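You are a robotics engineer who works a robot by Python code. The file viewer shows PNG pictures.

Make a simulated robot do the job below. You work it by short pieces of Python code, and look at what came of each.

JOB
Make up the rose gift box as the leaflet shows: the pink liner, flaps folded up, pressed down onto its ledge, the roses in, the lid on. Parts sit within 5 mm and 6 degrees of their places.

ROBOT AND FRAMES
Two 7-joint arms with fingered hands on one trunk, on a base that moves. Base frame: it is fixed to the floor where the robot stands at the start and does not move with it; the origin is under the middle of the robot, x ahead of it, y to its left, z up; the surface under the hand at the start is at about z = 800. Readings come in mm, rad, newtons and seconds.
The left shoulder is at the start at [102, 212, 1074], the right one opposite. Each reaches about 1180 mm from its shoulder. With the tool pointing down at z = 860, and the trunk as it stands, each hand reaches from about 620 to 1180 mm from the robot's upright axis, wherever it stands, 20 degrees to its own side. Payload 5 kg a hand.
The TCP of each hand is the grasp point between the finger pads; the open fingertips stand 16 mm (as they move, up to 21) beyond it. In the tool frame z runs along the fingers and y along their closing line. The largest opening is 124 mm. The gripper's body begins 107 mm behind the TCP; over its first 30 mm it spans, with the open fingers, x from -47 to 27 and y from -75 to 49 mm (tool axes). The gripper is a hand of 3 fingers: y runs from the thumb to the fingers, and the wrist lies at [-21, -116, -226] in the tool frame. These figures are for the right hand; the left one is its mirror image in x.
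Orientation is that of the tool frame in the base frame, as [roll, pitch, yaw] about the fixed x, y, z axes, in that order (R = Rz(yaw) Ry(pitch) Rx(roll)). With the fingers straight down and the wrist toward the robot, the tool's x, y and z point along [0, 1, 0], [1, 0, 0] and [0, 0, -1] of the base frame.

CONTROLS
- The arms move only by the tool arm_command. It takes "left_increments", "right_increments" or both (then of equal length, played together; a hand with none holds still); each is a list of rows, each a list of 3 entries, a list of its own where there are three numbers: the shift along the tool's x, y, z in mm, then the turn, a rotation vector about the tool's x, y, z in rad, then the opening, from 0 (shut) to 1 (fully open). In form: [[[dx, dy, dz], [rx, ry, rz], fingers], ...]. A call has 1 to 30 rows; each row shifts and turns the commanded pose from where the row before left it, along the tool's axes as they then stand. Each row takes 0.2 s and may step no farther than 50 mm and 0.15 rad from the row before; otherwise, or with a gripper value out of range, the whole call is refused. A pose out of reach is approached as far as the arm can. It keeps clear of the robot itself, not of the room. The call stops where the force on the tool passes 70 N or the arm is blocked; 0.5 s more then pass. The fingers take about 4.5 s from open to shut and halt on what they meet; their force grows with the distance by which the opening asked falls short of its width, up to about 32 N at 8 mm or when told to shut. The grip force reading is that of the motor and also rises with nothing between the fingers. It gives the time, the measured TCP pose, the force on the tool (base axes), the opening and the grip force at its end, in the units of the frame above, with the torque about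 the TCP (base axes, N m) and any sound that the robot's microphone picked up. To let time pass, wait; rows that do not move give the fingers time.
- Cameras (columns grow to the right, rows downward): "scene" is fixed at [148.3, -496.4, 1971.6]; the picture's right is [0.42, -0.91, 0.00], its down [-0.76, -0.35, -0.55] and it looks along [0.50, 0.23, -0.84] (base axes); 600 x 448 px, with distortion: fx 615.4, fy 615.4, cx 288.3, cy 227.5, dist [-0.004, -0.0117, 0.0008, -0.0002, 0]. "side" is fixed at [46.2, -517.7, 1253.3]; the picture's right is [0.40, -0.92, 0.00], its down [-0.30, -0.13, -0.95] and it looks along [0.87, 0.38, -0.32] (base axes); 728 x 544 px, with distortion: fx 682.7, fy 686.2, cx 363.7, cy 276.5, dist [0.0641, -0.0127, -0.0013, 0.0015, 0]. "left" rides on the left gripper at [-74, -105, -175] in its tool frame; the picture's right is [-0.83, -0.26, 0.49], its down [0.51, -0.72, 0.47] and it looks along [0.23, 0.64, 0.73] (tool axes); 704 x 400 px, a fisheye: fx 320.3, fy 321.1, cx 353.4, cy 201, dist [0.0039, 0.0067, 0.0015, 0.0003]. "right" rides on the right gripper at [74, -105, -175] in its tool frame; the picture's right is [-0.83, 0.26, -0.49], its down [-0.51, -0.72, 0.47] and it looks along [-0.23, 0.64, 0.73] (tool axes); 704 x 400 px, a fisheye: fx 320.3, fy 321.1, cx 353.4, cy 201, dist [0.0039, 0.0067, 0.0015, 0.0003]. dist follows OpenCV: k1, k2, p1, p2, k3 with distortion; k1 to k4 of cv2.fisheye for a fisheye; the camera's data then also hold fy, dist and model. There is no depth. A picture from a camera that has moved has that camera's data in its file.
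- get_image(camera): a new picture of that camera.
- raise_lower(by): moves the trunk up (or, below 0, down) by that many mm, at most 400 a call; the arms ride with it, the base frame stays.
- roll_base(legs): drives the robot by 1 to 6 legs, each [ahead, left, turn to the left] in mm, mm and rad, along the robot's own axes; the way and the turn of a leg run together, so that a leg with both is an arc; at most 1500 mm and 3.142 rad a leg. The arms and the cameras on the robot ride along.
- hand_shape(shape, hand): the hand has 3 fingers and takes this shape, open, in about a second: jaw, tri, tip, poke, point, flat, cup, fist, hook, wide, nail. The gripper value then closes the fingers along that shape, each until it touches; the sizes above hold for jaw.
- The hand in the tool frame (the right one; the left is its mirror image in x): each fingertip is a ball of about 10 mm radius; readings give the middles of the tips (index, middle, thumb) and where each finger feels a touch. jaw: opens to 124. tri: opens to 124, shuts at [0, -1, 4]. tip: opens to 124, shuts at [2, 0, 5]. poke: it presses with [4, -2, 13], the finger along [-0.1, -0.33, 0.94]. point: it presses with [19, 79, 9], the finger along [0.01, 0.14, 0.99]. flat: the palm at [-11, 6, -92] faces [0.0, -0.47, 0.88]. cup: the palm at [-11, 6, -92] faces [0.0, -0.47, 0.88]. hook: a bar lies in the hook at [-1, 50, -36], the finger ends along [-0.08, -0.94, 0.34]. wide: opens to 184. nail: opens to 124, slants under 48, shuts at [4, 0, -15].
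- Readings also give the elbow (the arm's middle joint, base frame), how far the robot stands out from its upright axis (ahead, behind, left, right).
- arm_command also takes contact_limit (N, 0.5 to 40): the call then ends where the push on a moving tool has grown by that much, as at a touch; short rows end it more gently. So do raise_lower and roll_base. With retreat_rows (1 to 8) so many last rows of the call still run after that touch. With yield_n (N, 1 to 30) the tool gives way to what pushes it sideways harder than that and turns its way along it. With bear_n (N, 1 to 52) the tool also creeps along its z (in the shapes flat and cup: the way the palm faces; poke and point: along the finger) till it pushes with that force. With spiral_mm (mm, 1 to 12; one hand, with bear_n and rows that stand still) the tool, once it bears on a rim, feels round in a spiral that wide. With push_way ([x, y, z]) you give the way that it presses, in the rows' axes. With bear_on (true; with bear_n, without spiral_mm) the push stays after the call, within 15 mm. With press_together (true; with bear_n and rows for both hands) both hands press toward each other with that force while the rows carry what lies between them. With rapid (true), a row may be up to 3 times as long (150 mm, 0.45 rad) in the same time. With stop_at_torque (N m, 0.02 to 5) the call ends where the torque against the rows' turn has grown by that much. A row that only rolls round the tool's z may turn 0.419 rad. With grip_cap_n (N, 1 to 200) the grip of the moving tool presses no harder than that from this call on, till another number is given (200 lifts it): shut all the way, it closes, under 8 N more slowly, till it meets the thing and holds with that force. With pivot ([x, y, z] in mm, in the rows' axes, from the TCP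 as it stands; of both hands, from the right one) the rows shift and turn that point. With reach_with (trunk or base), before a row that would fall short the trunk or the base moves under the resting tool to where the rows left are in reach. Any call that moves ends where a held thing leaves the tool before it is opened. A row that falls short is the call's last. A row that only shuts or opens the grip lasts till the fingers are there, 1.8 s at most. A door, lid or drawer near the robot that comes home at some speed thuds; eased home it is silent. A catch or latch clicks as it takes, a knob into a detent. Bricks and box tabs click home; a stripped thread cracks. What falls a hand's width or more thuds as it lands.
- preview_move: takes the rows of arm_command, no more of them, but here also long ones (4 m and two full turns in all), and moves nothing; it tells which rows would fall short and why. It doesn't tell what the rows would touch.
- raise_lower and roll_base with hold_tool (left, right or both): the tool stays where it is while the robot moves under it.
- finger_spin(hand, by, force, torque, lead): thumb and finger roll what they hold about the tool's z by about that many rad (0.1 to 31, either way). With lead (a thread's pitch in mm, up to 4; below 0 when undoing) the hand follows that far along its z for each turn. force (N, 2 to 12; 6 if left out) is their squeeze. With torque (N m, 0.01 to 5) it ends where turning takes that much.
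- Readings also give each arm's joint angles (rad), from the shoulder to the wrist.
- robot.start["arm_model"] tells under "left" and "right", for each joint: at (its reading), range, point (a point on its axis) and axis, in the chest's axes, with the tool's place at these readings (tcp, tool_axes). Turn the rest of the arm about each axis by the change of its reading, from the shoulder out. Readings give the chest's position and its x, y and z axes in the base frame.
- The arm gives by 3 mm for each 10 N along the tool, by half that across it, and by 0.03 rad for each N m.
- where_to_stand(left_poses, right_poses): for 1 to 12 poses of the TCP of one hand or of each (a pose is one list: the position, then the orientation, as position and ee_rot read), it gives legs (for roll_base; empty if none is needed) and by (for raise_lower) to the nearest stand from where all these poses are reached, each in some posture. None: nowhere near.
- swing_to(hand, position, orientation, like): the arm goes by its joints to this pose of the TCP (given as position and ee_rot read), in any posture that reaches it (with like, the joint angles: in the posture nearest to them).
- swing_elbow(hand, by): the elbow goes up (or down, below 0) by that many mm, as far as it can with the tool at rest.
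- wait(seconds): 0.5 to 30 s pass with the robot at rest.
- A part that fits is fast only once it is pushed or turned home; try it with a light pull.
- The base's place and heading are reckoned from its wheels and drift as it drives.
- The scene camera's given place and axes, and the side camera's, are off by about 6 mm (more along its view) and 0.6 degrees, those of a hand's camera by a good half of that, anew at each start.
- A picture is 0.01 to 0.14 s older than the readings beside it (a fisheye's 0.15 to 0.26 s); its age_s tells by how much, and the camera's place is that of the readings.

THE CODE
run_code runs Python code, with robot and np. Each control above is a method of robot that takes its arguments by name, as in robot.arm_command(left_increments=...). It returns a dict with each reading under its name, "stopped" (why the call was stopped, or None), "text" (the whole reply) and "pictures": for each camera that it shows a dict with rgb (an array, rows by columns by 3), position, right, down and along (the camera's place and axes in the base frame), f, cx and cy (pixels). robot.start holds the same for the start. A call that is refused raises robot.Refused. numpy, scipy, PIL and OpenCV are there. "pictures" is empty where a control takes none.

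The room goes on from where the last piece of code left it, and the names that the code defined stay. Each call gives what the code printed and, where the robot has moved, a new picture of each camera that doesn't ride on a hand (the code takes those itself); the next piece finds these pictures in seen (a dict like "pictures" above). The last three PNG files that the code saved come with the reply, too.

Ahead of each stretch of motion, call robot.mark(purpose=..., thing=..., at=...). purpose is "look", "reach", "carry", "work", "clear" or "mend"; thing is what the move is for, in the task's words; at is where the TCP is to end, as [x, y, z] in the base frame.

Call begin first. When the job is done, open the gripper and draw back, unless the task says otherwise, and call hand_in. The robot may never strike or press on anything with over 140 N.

Request:
begin()

```text
The code runs in /workdir/runs/start0.
clock: 0.0
left_position: [781.5, 176.2, 1038.0]
left_ee_rot: [3.139, 0.001, 1.572]
left_force: [0.1, 0.4, 0.1]
left_moment: [-0.01, -0.01, 0.0]
left_opening: 123.8
left_grasp_force: 0.2
left_shape: jaw
left_fingertips: [[-9.1, 70.4, 3.5], [16.7, 71.2, 5.2], [-0.2, -72.1, 2.6]]
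left_joint angles: [1.798, 0.538, -0.534, 1.901, 0.775, -2.011, 0.696]
left_elbow: [499.4, 441.2, 933.2]
right_position: [623.5, -520.2, 1141.7]
right_ee_rot: [3.141, 0.001, 1.571]
right_force: [0.1, 0.2, 0.3]
right_moment: [0.03, -0.04, 0.04]
right_opening: 123.7
right_grasp_force: 0.0
right_shape: jaw
right_fingertips: [[9.1, 71.3, 4.0], [-15.9, 71.8, 5.0], [0.2, -71.8, 2.0]]
right_joint angles: [0.731, 1.785, 0.396, 1.885, 1.695, -1.353, 0.4]
right_elbow: [122.8, -673.5, 1191.5]
trunk travel left (down, up): [-263.0, 301.0]
robot x, y, heading: [-3.0, -1.6, 0.005]
stands out: [876.0, 299.0, 534.0, 760.0]
chest position: [85.5, -0.2, 1086.7]
chest axes: [[0.8012, 0.0, -0.5984], [0.0, 1.0, 0.0], [0.5984, 0.0, 0.8012]]
at 0 s; pictures: scene, side
```

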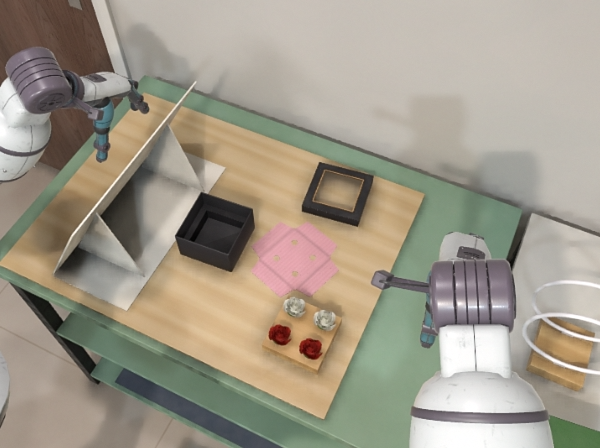

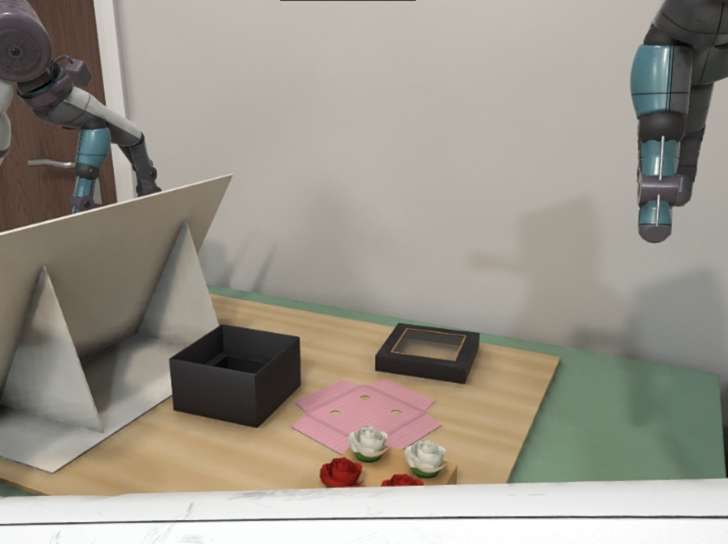

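```python
from PIL import Image
import cv2
print(robot.start.keys())
P={}
for c in ['scene','side','left','right']:
    r=robot.get_image(camera=c)
    P[c]=r['pictures'][c]
    print(c,{k:v for k,v in P[c].items() if k!='rgb'})
def sv(p,name,s=2,box=None):
    im=Image.fromarray(p['rgb'] if isinstance(p,dict) else p)
    if box: im=im.crop(box)
    im=im.resize((int(im.width*s),int(im.height*s)),Image.LANCZOS); im.save(name)
sv(P['left'],'l.png');sv(P['right'],'r.png');sv(P['scene'],'s.png',2.5)
print(robot.start['arm_model'])
```

```text
dict_keys(['stopped', 'text', 'clock', 'left_position', 'left_ee_rot', 'left_force', 'left_moment', 'left_opening', 'left_grasp_force', 'left_shape', 'left_fingertips', 'left_joint angles', 'left_elbow', 'right_position', 'right_ee_rot', 'right_force', 'right_moment', 'right_opening', 'right_grasp_force', 'right_shape', 'right_fingertips', 'right_joint angles', 'right_elbow', 'trunk travel left (down, up)', 'robot x, y, heading', 'stands out', 'chest position', 'chest axes', 'pictures', 'arm_model'])
scene {'position': array([ 148.3, -496.4, 1971.6]), 'right': array([ 0.4195, -0.9078,  0.    ]), 'down': array([-0.7606, -0.3515, -0.5458]), 'along': array([ 0.4954,  0.229 , -0.8379]), 'f': 615.4, 'cx': 288.3, 'cy': 227.5, 'fy': 615.4, 'dist': array([-0.004 , -0.0117,  0.0008, -0.0002,  0.    ]), 'model': 'radial', 'age_s': 0.117}
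side {'position': array([  46.2, -517.7, 1253.3]), 'right': array([ 0.3984, -0.9172,  0.    ]), 'down': array([-0.2971, -0.129 , -0.9461]), 'along': array([ 0.8678,  0.3769, -0.3239]), 'f': 682.7, 'cx': 363.7, 'cy': 276.5, 'fy': 686.2, 'dist': array([ 0.0641, -0.0127, -0.0013,  0.0015,  0.    ]), 'model': 'radial', 'age_s': 0.118}
left {'position': array([ 675.3,  102.6, 1212.5]), 'right': array([-0.2614, -0.8296, -0.4933]), 'down': array([-0.7215,  0.5074, -0.4711]), 'along': array([ 0.6412,  0.2327, -0.7313]), 'f': 320.3, 'cx': 353.4, 'cy': 201.0, 'fy': 321.1, 'dist': array([0.0039, 0.0067, 0.0015, 0.0003]), 'model': 'fisheye', 'age_s': 0.23}
right {'position': array([ 518.8, -446.3, 1316.9]), 'right': array([ 0.2615, -0.8299,  0.4929]), 'down': array([-0.7208, -0.5075, -0.4721]), 'along': array([ 0.6419, -0.2318, -0.7309]), 'f': 320.3, 'cx': 353.4, 'cy': 201.0, 'fy': 321.1, 'dist': array([0.0039, 0.0067, 0.0015, 0.0003]), 'model': 'fisheye', 'age_s': 0.244}
{'left': {'at': [1.79734, 0.53756, -0.53459, 1.90066, 0.77493, -2.0101, 0.69586], 'range': [[-1.15192, 2.96706], [-0.40143, 2.56563], [-2.56563, 2.56563], [0.03491, 2.51327], [-2.86234, 2.86234], [-2.00713, 2.00713], [-3.00197, 3.00197]], 'point': [[20.0, 127.9, 0.0], [20.0, 211.7, 0.0], [140.1, 285.2, 27.7], [422.6, 440.9, 124.5], [421.6, 371.3, 252.6], [357.5, 197.2, 488.7], [410.3, 197.2, 473.3]], 'axis': [[0.0, -1.0, 0.0], [-0.2247, 0.0, 0.9744], [-0.837, -0.512, -0.193], [0.5438, -0.7391, -0.3975], [0.2135, 0.5799, -0.7862], [-0.1793, -0.7678, -0.6151], [-0.96, -0.0002, 0.2801]], 'slides': [False, False, False, False, False, False, False], 'tcp': [585.2, 175.8, 377.2], 'tool_axes': [[-0.0003, 1.0, -0.0004], [0.8014, 0.0005, 0.5981], [0.5981, -0.0001, -0.8014]]}, 'right': {'at': [0.73059, 1.786, 0.39549, 1.88443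, 1.69419, -1.35333, 0.39985], 'range': [[-1.15192, 2.96706], [-0.40143, 2.56563], [-2.56563, 2.56563], [0.03491, 2.51327], [-2.86234, 2.86234], [-2.00713, 2.00713], [-3.00197, 3.00197]], 'point': [[20.0, -128.0, 0.0], [20.0, -211.7, 0.0], [-0.5, -351.9, 22.8], [-32.5, -676.2, 108.2], [32.3, -655.0, 237.1], [170.1, -541.0, 478.4], [222.9, -541.0, 463.0]], 'axis': [[0.0, -1.0, 0.0], [-0.7448, 0.0, -0.6673], [-0.1425, -0.9769, 0.159], [-0.8885, 0.197, 0.4144], [0.4588, 0.3796, 0.8034], [0.1083, -0.9213, 0.3734], [0.9601, -0.0004, -0.2796]], 'slides': [False, False, False, False, False, False, False], 'tcp': [397.8, -519.7, 367.0], 'tool_axes': [[0.0006, 1.0, 0.0004], [0.8011, -0.0007, 0.5985], [0.5985, 0.0, -0.8011]]}}
at 0 s; pictures: l.png, r.png, s.png
```

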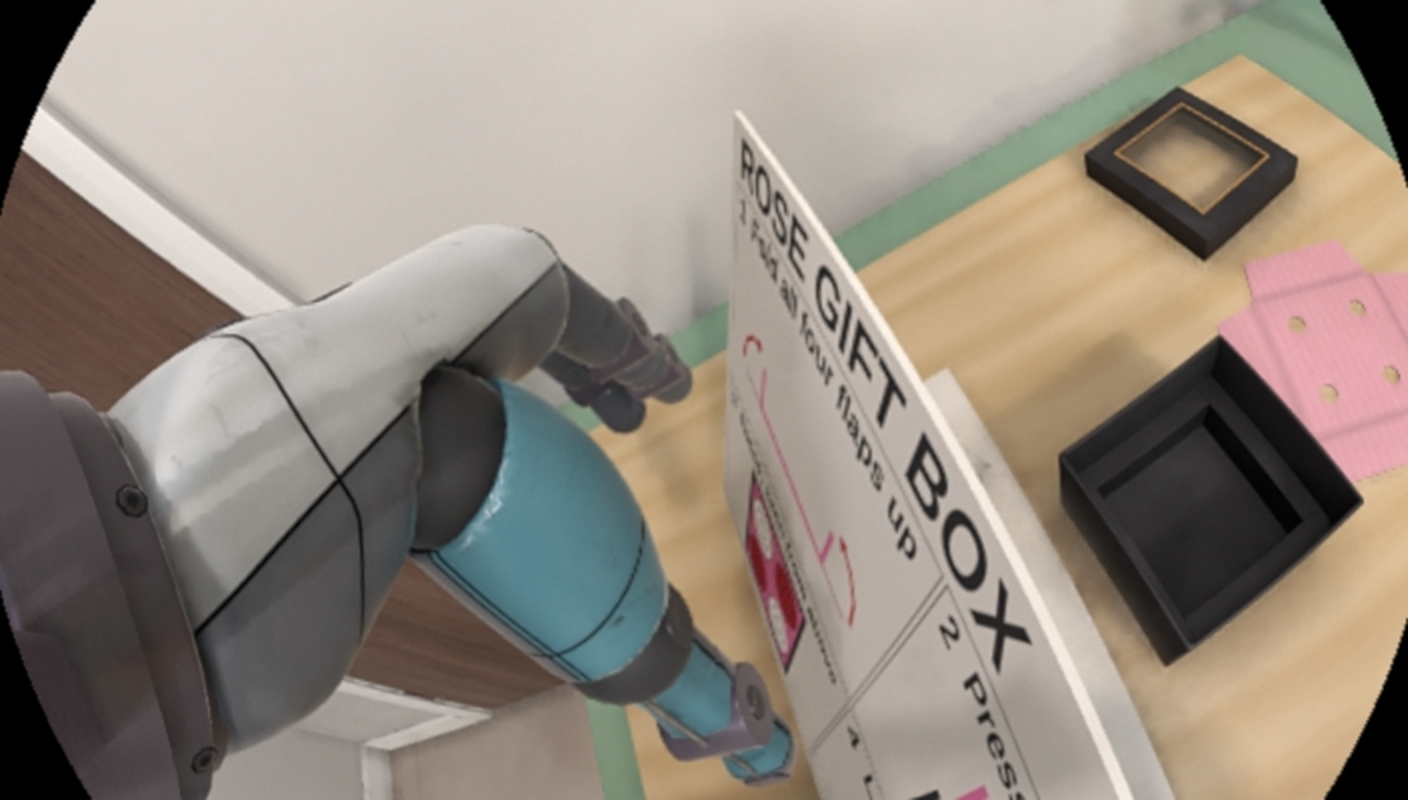

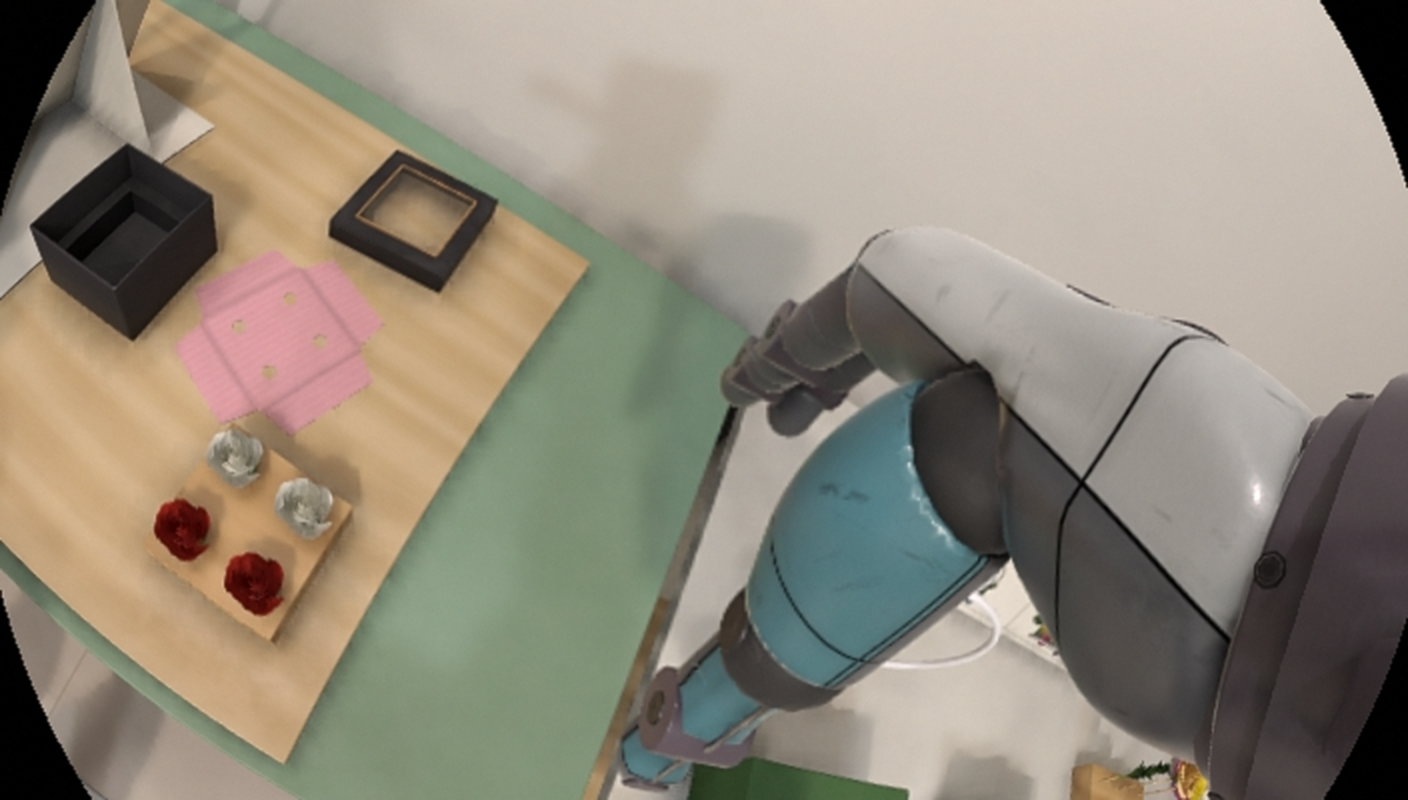

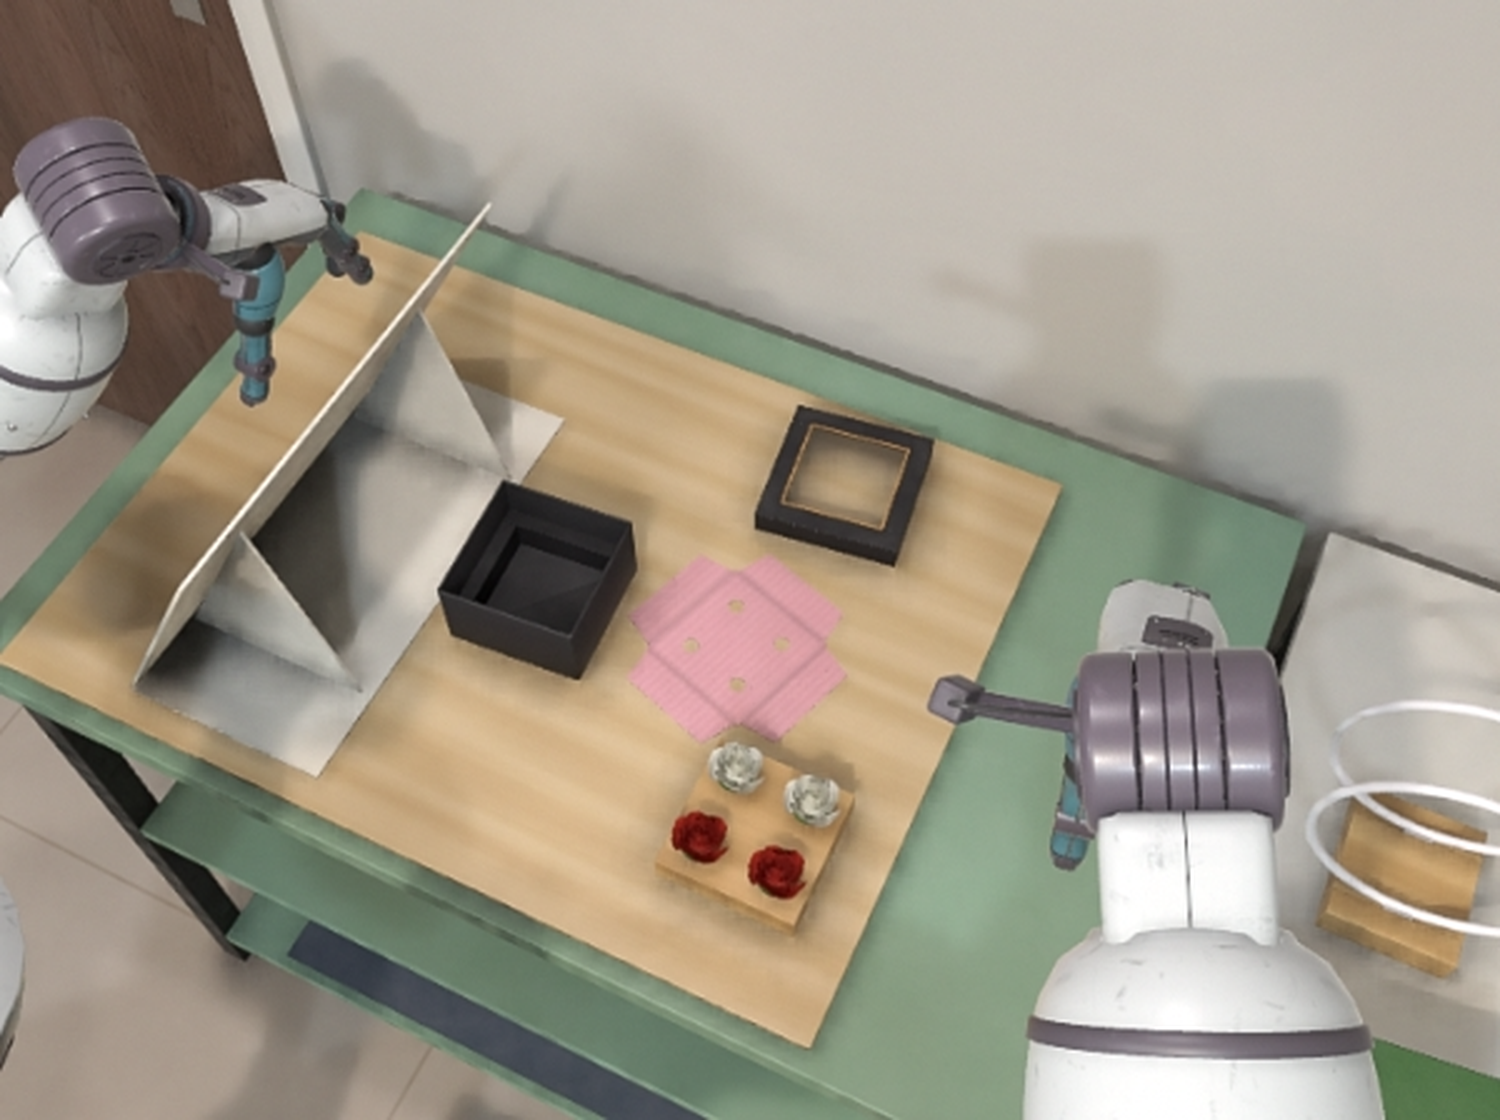

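```python
from scipy.spatial.transform import Rotation as Rot
from scipy.optimize import least_squares
np.set_printoptions(precision=2,suppress=True,linewidth=150)
def Kd(p): return np.array([[p['f'],0,p['cx']],[0,p['fy'],p['cy']],[0,0,1.]]),np.array(p['dist'],float)
def Rc(p):
    R=np.array([p['right'],p['down'],p['along']],float)
    u,s,vt=np.linalg.svd(R); return u@vt
def proj(p,X):
    X=np.atleast_2d(np.array(X,float)); c=(X-p['position'])@Rc(p).T
    K,d=Kd(p)
    if p['model']=='fisheye':
        r=np.hypot(c[:,0],c[:,1]); th=np.arctan2(r,c[:,2])
        thd=th*(1+d[0]*th**2+d[1]*th**4+d[2]*th**6+d[3]*th**8)
        s=thd/np.maximum(r,1e-9)
        x=c[:,0]*s;y=c[:,1]*s
    else:
        x0=c[:,0]/c[:,2];y0=c[:,1]/c[:,2];r2=x0*x0+y0*y0
        k=1+d[0]*r2+d[1]*r2**2+d[4]*r2**3
        x=x0*k+2*d[2]*x0*y0+d[3]*(r2+2*x0*x0); y=y0*k+d[2]*(r2+2*y0*y0)+2*d[3]*x0*y0
    return np.stack([K[0,0]*x+K[0,2],K[1,1]*y+K[1,2]],1)
def ray(p,uv):
    K,d=Kd(p); uv=np.array(uv,float).reshape(-1,1,2)
    if p['model']=='fisheye':
        x=(uv[:,0,0]-K[0,2])/K[0,0];y=(uv[:,0,1]-K[1,2])/K[1,1];thd=np.hypot(x,y);th=thd.copy()
        for i in range(20): th=thd/(1+d[0]*th**2+d[1]*th**4+d[2]*th**6+d[3]*th**8)
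        s=np.sin(th)/np.maximum(thd,1e-9)
        v=np.stack([x*s,y*s,np.cos(th)],1)
    else:
        n=cv2.undistortPoints(uv,K,d).reshape(-1,2); v=np.c_[n,np.ones(len(n))]
    v=v@Rc(p); return v/np.linalg.norm(v,axis=1,keepdims=True)
def onz(p,uv,z):
    v=ray(p,uv); t=(z-p['position'][2])/v[:,2]; return p['position']+v*t[:,None]
def tri(obs):
    A=np.zeros((3,3));b=np.zeros(3)
    for p,uv in obs:
        v=ray(p,uv)[0];M=np.eye(3)-np.outer(v,v);A+=M;b+=M@p['position']
    X=np.linalg.solve(A,b)
    return X,[np.round(proj(p,X)[0]-uv,1) for p,uv in obs]
def U(u,v,s): return np.array([(u+.5)/s-.5,(v+.5)/s-.5])
def rect(p,o,ex,ey,w,h,s):
    # image of plane: o + i/s*ex + j/s*ey
    i,j=np.meshgrid(np.arange(int(w*s))/s,np.arange(int(h*s))/s)
    X=np.array(o,float)+i.reshape(-1,1)*np.array(ex,float)+j.reshape(-1,1)*np.array(ey,float)
    uv=proj(p,X).astype(np.float32).reshape(i.shape+(2,))
    return cv2.remap(p['rgb'],uv[...,0],uv[...,1],cv2.INTER_CUBIC)
S,D,L,Rr=P['scene'],P['side'],P['left'],P['right']
print('stand top far',tri([(S,U(489,203,2.5)),(D,(232,174)),(L,U(737,111,2))]))
print('box top corners')
print(tri([(S,U(505,482,2.5)),(D,(222,324)),(L,U(1061,455,2)),(Rr,U(128,144,2))]))
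print(tri([(S,U(632,522,2.5)),(D,(299,337)),(L,U(1221,336,2)),(Rr,U(214,196,2))]))
print(tri([(S,U(571,637,2.5)),(D,(255,374)),(L,U(1363,502,2)),(Rr,U(115,288,2))]))
print(tri([(S,U(439,590,2.5)),(D,(170,358)),(L,U(1186,648,2)),(Rr,U(31,225,2))]))
print('box bottom',tri([(S,U(579,679,2.5)),(D,(256,427)),(Rr,U(133,339,2))]))
print('mat corner',tri([(S,U(1061,485,2.5)),(D,(560,356)),(Rr,U(589,263,2)),(L,U(1242,55,2))]))
print('holes')
print(tri([(S,U(736,605,2.5)),(D,(364,397)),(Rr,U(290,298,2)),(L,U(1297,324,2))]))
print(tri([(S,U(782,644,2.5)),(D,(396,412)),(Rr,U(320,341,2)),(L,U(1357,307,2))]))
print(tri([(S,U(691,646,2.5)),(D,(335,412)),(Rr,U(238,326,2)),(L,U(1329,393,2))]))
print(tri([(S,U(737,685,2.5)),(Rr,U(269,373,2)),(L,U(1392,374,2))]))
print('stand base',onz(S,[U(135,686,2.5),U(318,775,2.5),U(564,419,2.5)],800))
print('stand top near',onz(S,[U(181,587,2.5)],1020))
print('mat',onz(S,[U(0,660,2.5),U(362,233,2.5),U(810,1047,2.5)],800))
```

```text
stand top far (array([ 938.26,   87.26, 1062.67]), [array([-1.8, -1.5]), array([ 3.3, -2.9]), array([4.7, 6.8])])
box top corners
(array([804.54,  28.11, 870.2 ]), [array([-3.7, -2. ]), array([ 4.3, -1.1]), array([1.6, 1.2]), array([0.6, 2.5])])
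(array([810.36, -96.2 , 870.73]), [array([-3.4, -0.9]), array([ 5.4, -2.1]), array([-0.2,  1.1]), array([0.1, 2.4])])
(array([ 684.42, -101.8 ,  872.62]), [array([-4. , -1.3]), array([ 4.4, -1.2]), array([ 0.4, -0.8]), array([0.9, 3.1])])
(array([680.42,  23.27, 870.93]), [array([-4.2, -1.9]), array([ 3.6, -0.3]), array([ 2.1, -1.2]), array([0.9, 2.8])])
box bottom (array([ 684.18, -101.74,  800.38]), [array([-4.4, -1. ]), array([ 6. , -1.7]), array([0.8, 2.8])])
mat corner (array([1060.75, -419.35,  796.61]), [array([-3.5,  0.1]), array([ 6.4, -3.1]), array([-0.1,  1. ]), array([-0.8,  1.2])])
holes
(array([ 810.53, -194.89,  799.3 ]), [array([-4. , -0.7]), array([ 5.9, -2. ]), array([0.6, 1.9]), array([-0.3,  1. ])])
(array([ 790.89, -248.48,  799.08]), [array([-4. , -0.8]), array([ 5.8, -2. ]), array([1. , 1.9]), array([-0.3,  1. ])])
(array([ 756.21, -175.86,  799.71]), [array([-4.1, -1.3]), array([ 5.2, -1.3]), array([1.2, 2.2]), array([0.2, 0.8])])
(array([ 737.68, -232.27,  800.12]), [array([-2.7, -0.9]), array([2.3, 1.8]), array([ 0.5, -1. ])])
stand base [[518.62 234.68 800.  ]
 [513.44  44.05 800.  ]
 [935.22  35.74 800.  ]]
stand top near [[ 530.96  116.98 1020.  ]]
mat [[ 490.14  358.13  800.  ]
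 [1067.95  348.73  800.  ]
 [ 478.12 -417.69  800.  ]]
at 0 s; pictures: none, as the robot has not moved
```

```python
ST=dict(robot.start)
def upd(r):
    for k,v in r.items():
        if k not in('pictures',): ST[k]=v
    return r
def pose(h):
    return np.array(ST[h+'_position'],float),Rot.from_euler('xyz',ST[h+'_ee_rot']).as_matrix()
R0=np.array([[0,1,0],[1,0,0],[0,0,-1.]]).T
def Rz(d): return Rot.from_euler('z',d,degrees=True).as_matrix()
def Rx(d): return Rot.from_euler('x',d,degrees=True).as_matrix()
def Ry(d): return Rot.from_euler('y',d,degrees=True).as_matrix()
def eul(R): return Rot.from_matrix(R).as_euler('xyz')
def seg(p0,Ra,p1,Rb,g0,g1,step=45,rstep=0.14,n=None):
    rv=Rot.from_matrix(Ra.T@Rb).as_rotvec()
    if n is None: n=max(1,int(np.ceil(max(np.linalg.norm(p1-p0)/step,np.linalg.norm(rv)/rstep))))
    return [(p0+(p1-p0)*k/n,Ra@Rot.from_rotvec(rv*k/n).as_matrix(),g0+(g1-g0)*k/n) for k in range(1,n+1)]
def torows(p,R,poses):
    rows=[]
    for q,Q,g in poses:
        rows.append([(R.T@(q-p)).tolist(),Rot.from_matrix(R.T@Q).as_rotvec().tolist(),float(np.clip(g,0,1))]);p,R=q,Q
    return rows
def path(h,wps,step=45,rstep=0.14,start=None):
    p,R=start if start is not None else pose(h); poses=[];q,Q=p,R
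    for w in wps:
        p1=np.array(w[0],float);R1=w[1];g=w[2]
        st=w[3] if len(w)>3 else step
        poses+=seg(q,Q,p1,R1,g,g,st,rstep);q,Q=p1,R1
    return torows(p,R,poses)
CAM={'left':(np.array([-74,-105,-175.]),None),'right':(np.array([74,-105,-175.]),None)}
for h,pp in(('left',L),('right',Rr)):
    p,R=pose(h); CAM[h]=(R.T@(pp['position']-p),Rc(pp)@R)
def vcam(h,p,R):
    c=dict(P[h]); c['position']=np.array(p,float)+R@CAM[h][0]; A=CAM[h][1]@R.T
    c['right'],c['down'],c['along']=A; return c
leaf=np.array([[938,87,1062],[518,92,1062],[518,234,800],[938,228,800]])
for pos,yaw in [((850,280,1090),-65),((840,300,1070),-60),((830,330,1060),-55),((820,350,1050),-50)]:
    R=Rz(yaw)@R0
    print(pos,yaw,proj(vcam('left',pos,R),leaf).round().tolist())
    print(robot.preview_move(left_increments=path('left',[(pos,R,1)]))['text'][:400])
```

```text
(850, 280, 1090) -65 [[317.0, 118.0], [686.0, 34.0], [669.0, 265.0], [398.0, 294.0]]
every row is in reach
left fingertips at the last pose, as now bent (base frame): [[870.0, 211.0, 1086.0], [893.0, 222.0, 1085.0], [818.0, 345.0, 1089.0]]
(840, 300, 1070) -60 [[318.0, 89.0], [700.0, 22.0], [672.0, 267.0], [392.0, 274.0]]
every row is in reach
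left fingertips at the last pose, as now bent (base frame): [[866.0, 234.0, 1066.0], [888.0, 246.0, 1065.0], [803.0, 362.0, 1068.0]]
(830, 330, 1060) -55 [[329.0, 60.0], [708.0, 11.0], [672.0, 263.0], [393.0, 248.0]]
every row is in reach
left fingertips at the last pose, as now bent (base frame): [[862.0, 266.0, 1056.0], [883.0, 281.0, 1055.0], [788.0, 389.0, 1059.0]]
(820, 350, 1050) -50 [[340.0, 37.0], [724.0, 7.0], [675.0, 265.0], [395.0, 229.0]]
every row is in reach
left fingertips at the last pose, as now bent (base frame): [[857.0, 289.0, 1046.0], [877.0, 305.0, 1045.0], [772.0, 405.0, 1048.0]]
at 0 s; pictures: scene, side
```

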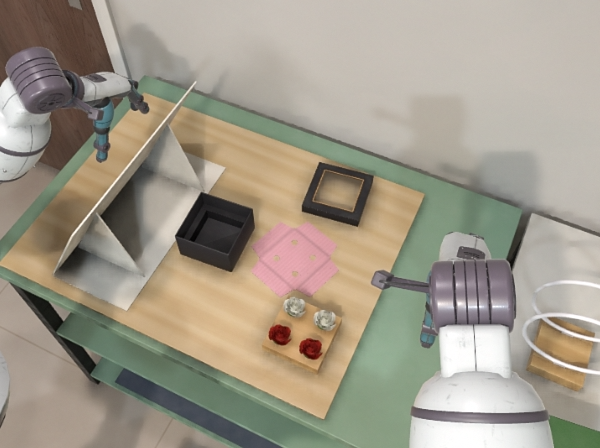

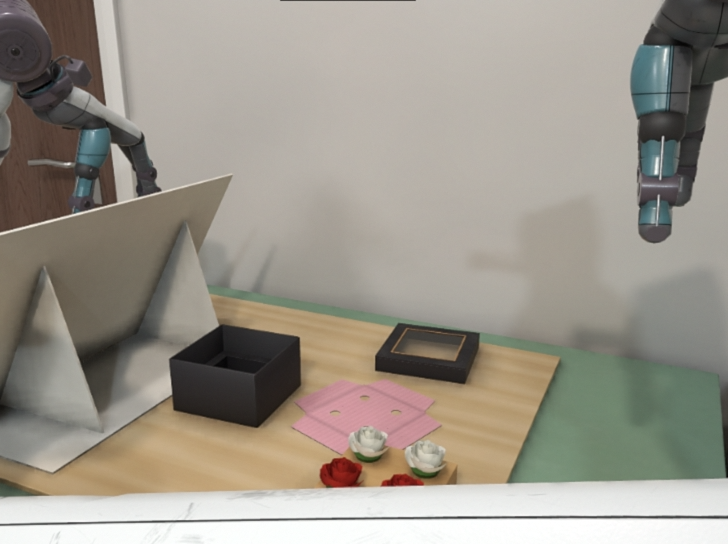

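```python
pos=(840,295,1105);R=Rz(-68)@R0
print(proj(vcam('left',pos,R),leaf).round().tolist())
robot.mark(purpose='look',thing='leaflet',at=list(pos))
r=upd(robot.arm_command(left_increments=path('left',[(pos,R,1)])))
print(r['text'])
L1=robot.get_image(camera='left')['pictures']['left']
sv(L1,'l.png')
ey=np.array([0,143,-262.]);ey/=np.linalg.norm(ey)
Image.fromarray(rect(L1,np.array([958,87,1062])-20*ey,[-1,0.012,0],ey,470,340,3)).save('leaf.png')
```

```text
[[312.0, 125.0], [653.0, 31.0], [653.0, 249.0], [394.0, 290.0]]
clock: 2.3
left_position: [838.1, 295.0, 1106.0]
left_ee_rot: [3.136, -0.002, 0.382]
left_force: [0.7, 0.6, -0.5]
left_moment: [0.02, -0.01, 0.01]
left_opening: 123.8
left_grasp_force: 0.2
left_shape: jaw
left_fingertips: [[-9.1, 70.4, 3.5], [16.7, 71.2, 5.2], [-0.2, -72.1, 2.6]]
left_joint angles: [2.056, 0.674, -0.62, 1.271, 1.58, -1.819, -0.602]
left_elbow: [486.0, 495.0, 1042.9]
right_position: [623.3, -520.0, 1141.7]
right_ee_rot: [3.141, 0.001, 1.571]
right_force: [-0.3, -0.8, -0.1]
right_moment: [0.01, 0.03, -0.02]
right_opening: 123.7
right_grasp_force: 0.0
right_shape: jaw
right_fingertips: [[9.1, 71.3, 4.0], [-15.9, 71.8, 5.0], [0.2, -71.8, 2.0]]
right_joint angles: [0.731, 1.785, 0.394, 1.885, 1.695, -1.353, 0.4]
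right_elbow: [122.8, -673.5, 1191.5]
left joints allow a turn about the tool's z of: [0.873, -3.491]
trunk travel left (down, up): [-263.0, 301.0]
robot x, y, heading: [-3.0, -1.6, 0.005]
stands out: [899.0, 299.0, 587.0, 760.0]
chest position: [85.3, -0.0, 1086.7]
chest axes: [[0.8013, -0.0001, -0.5983], [0.0, 1.0, -0.0001], [0.5983, 0.0001, 0.8013]]
at 2 s; pictures: scene, side, l.png, leaf.png
```

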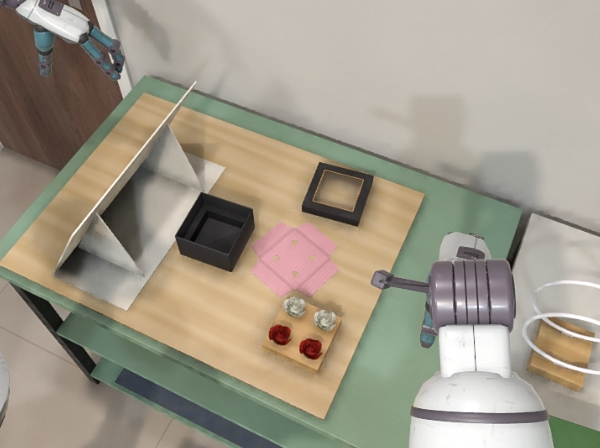

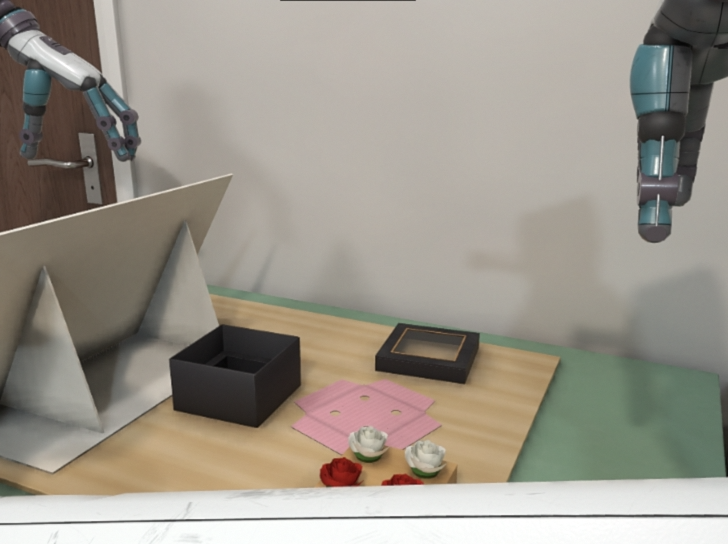

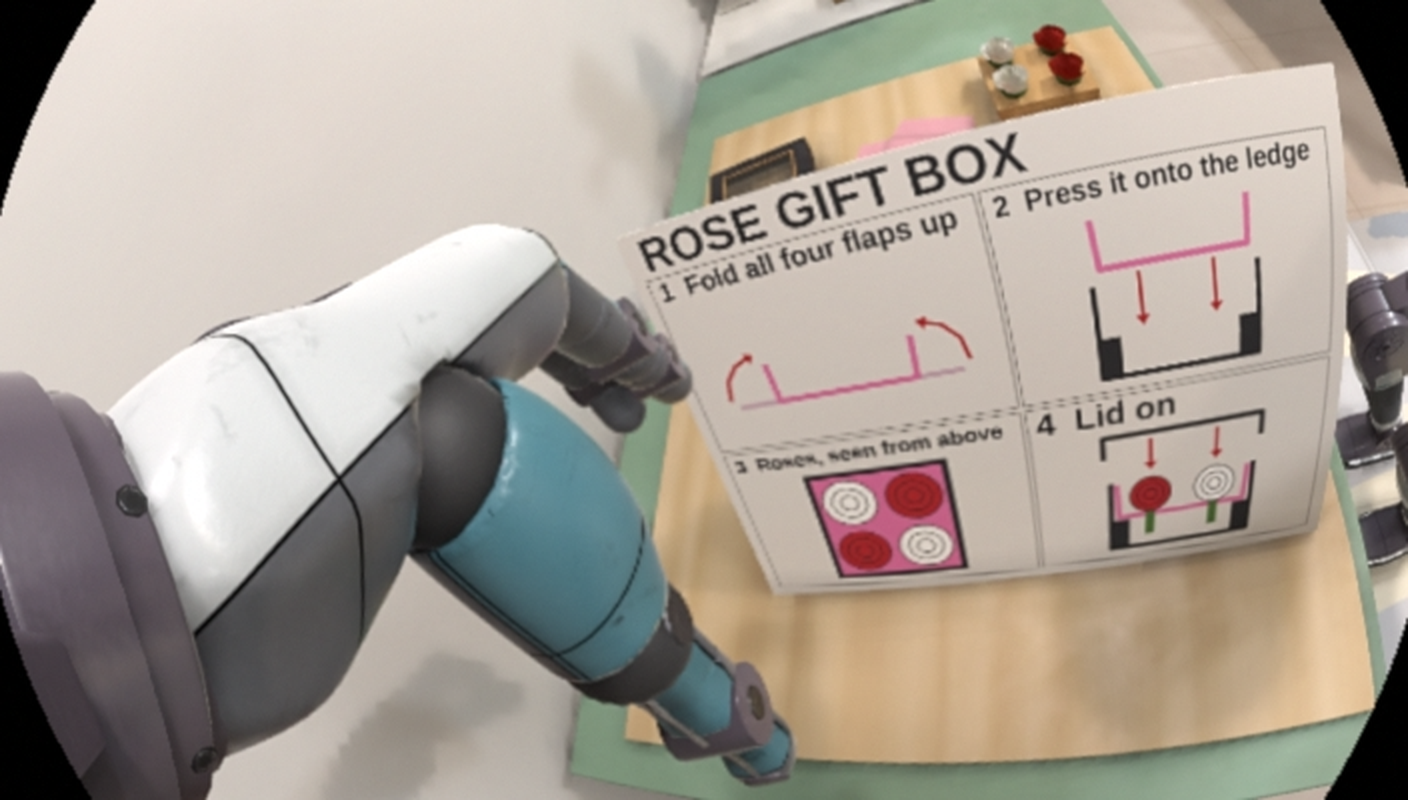

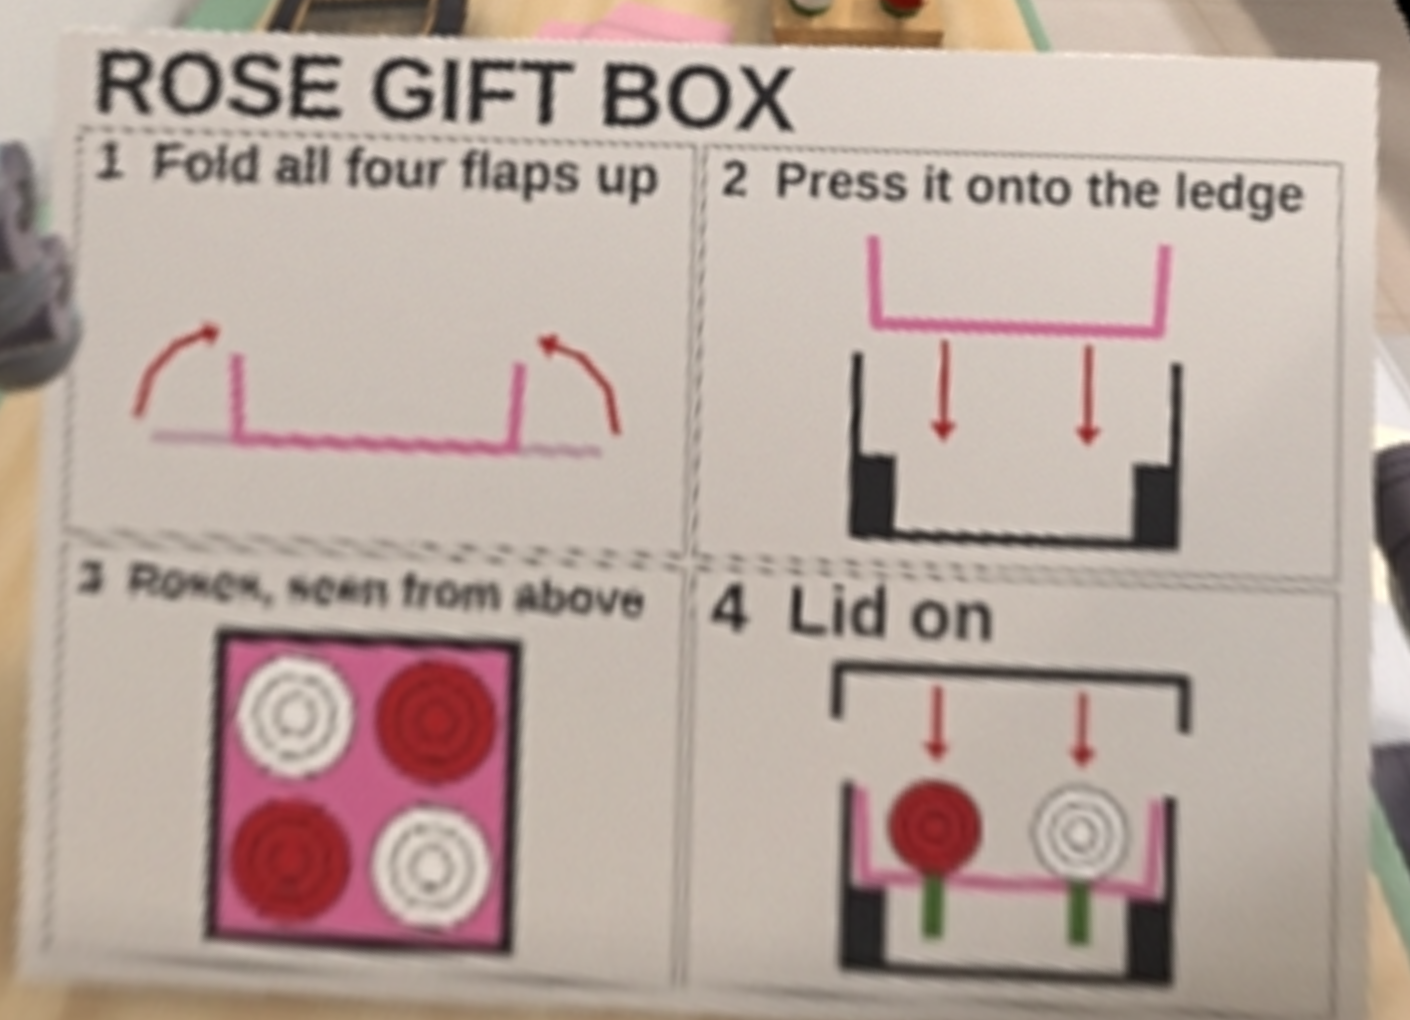

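```python
sv(D,'a.png',5,(270,310,490,500))
sv(Rr,'b.png',8,(70,110,210,330))
def top(p,z,x0,x1,y0,y1,s=5,grid=20):
    im=rect(p,[x1,y1,z],[0,-1,0],[-1,0,0],y1-y0,x1-x0,s).copy()
    if grid:
        for x in range(int(np.ceil(x0/grid))*grid,int(x1),grid):
            for y in range(int(np.ceil(y0/grid))*grid,int(y1),grid):
                cv2.drawMarker(im,(int((y1-y)*s),int((x1-x)*s)),(0,120,255),cv2.MARKER_CROSS,5)
            cv2.putText(im,str(x),(2,int((x1-x)*s)+4),0,0.4,(0,0,255))
        for y in range(int(np.ceil(y0/grid))*grid,int(y1),grid):
            cv2.putText(im,str(y),(int((y1-y)*s)-15,12),0,0.4,(0,0,255))
    return im
Image.fromarray(np.vstack([np.hstack([top(p,801,650,900,-340,-90,3) for p in q]) for q in((S,D),(L,Rr))])).save('c.png')
```

```text
at 2 s; pictures: a.png, b.png, c.png
```

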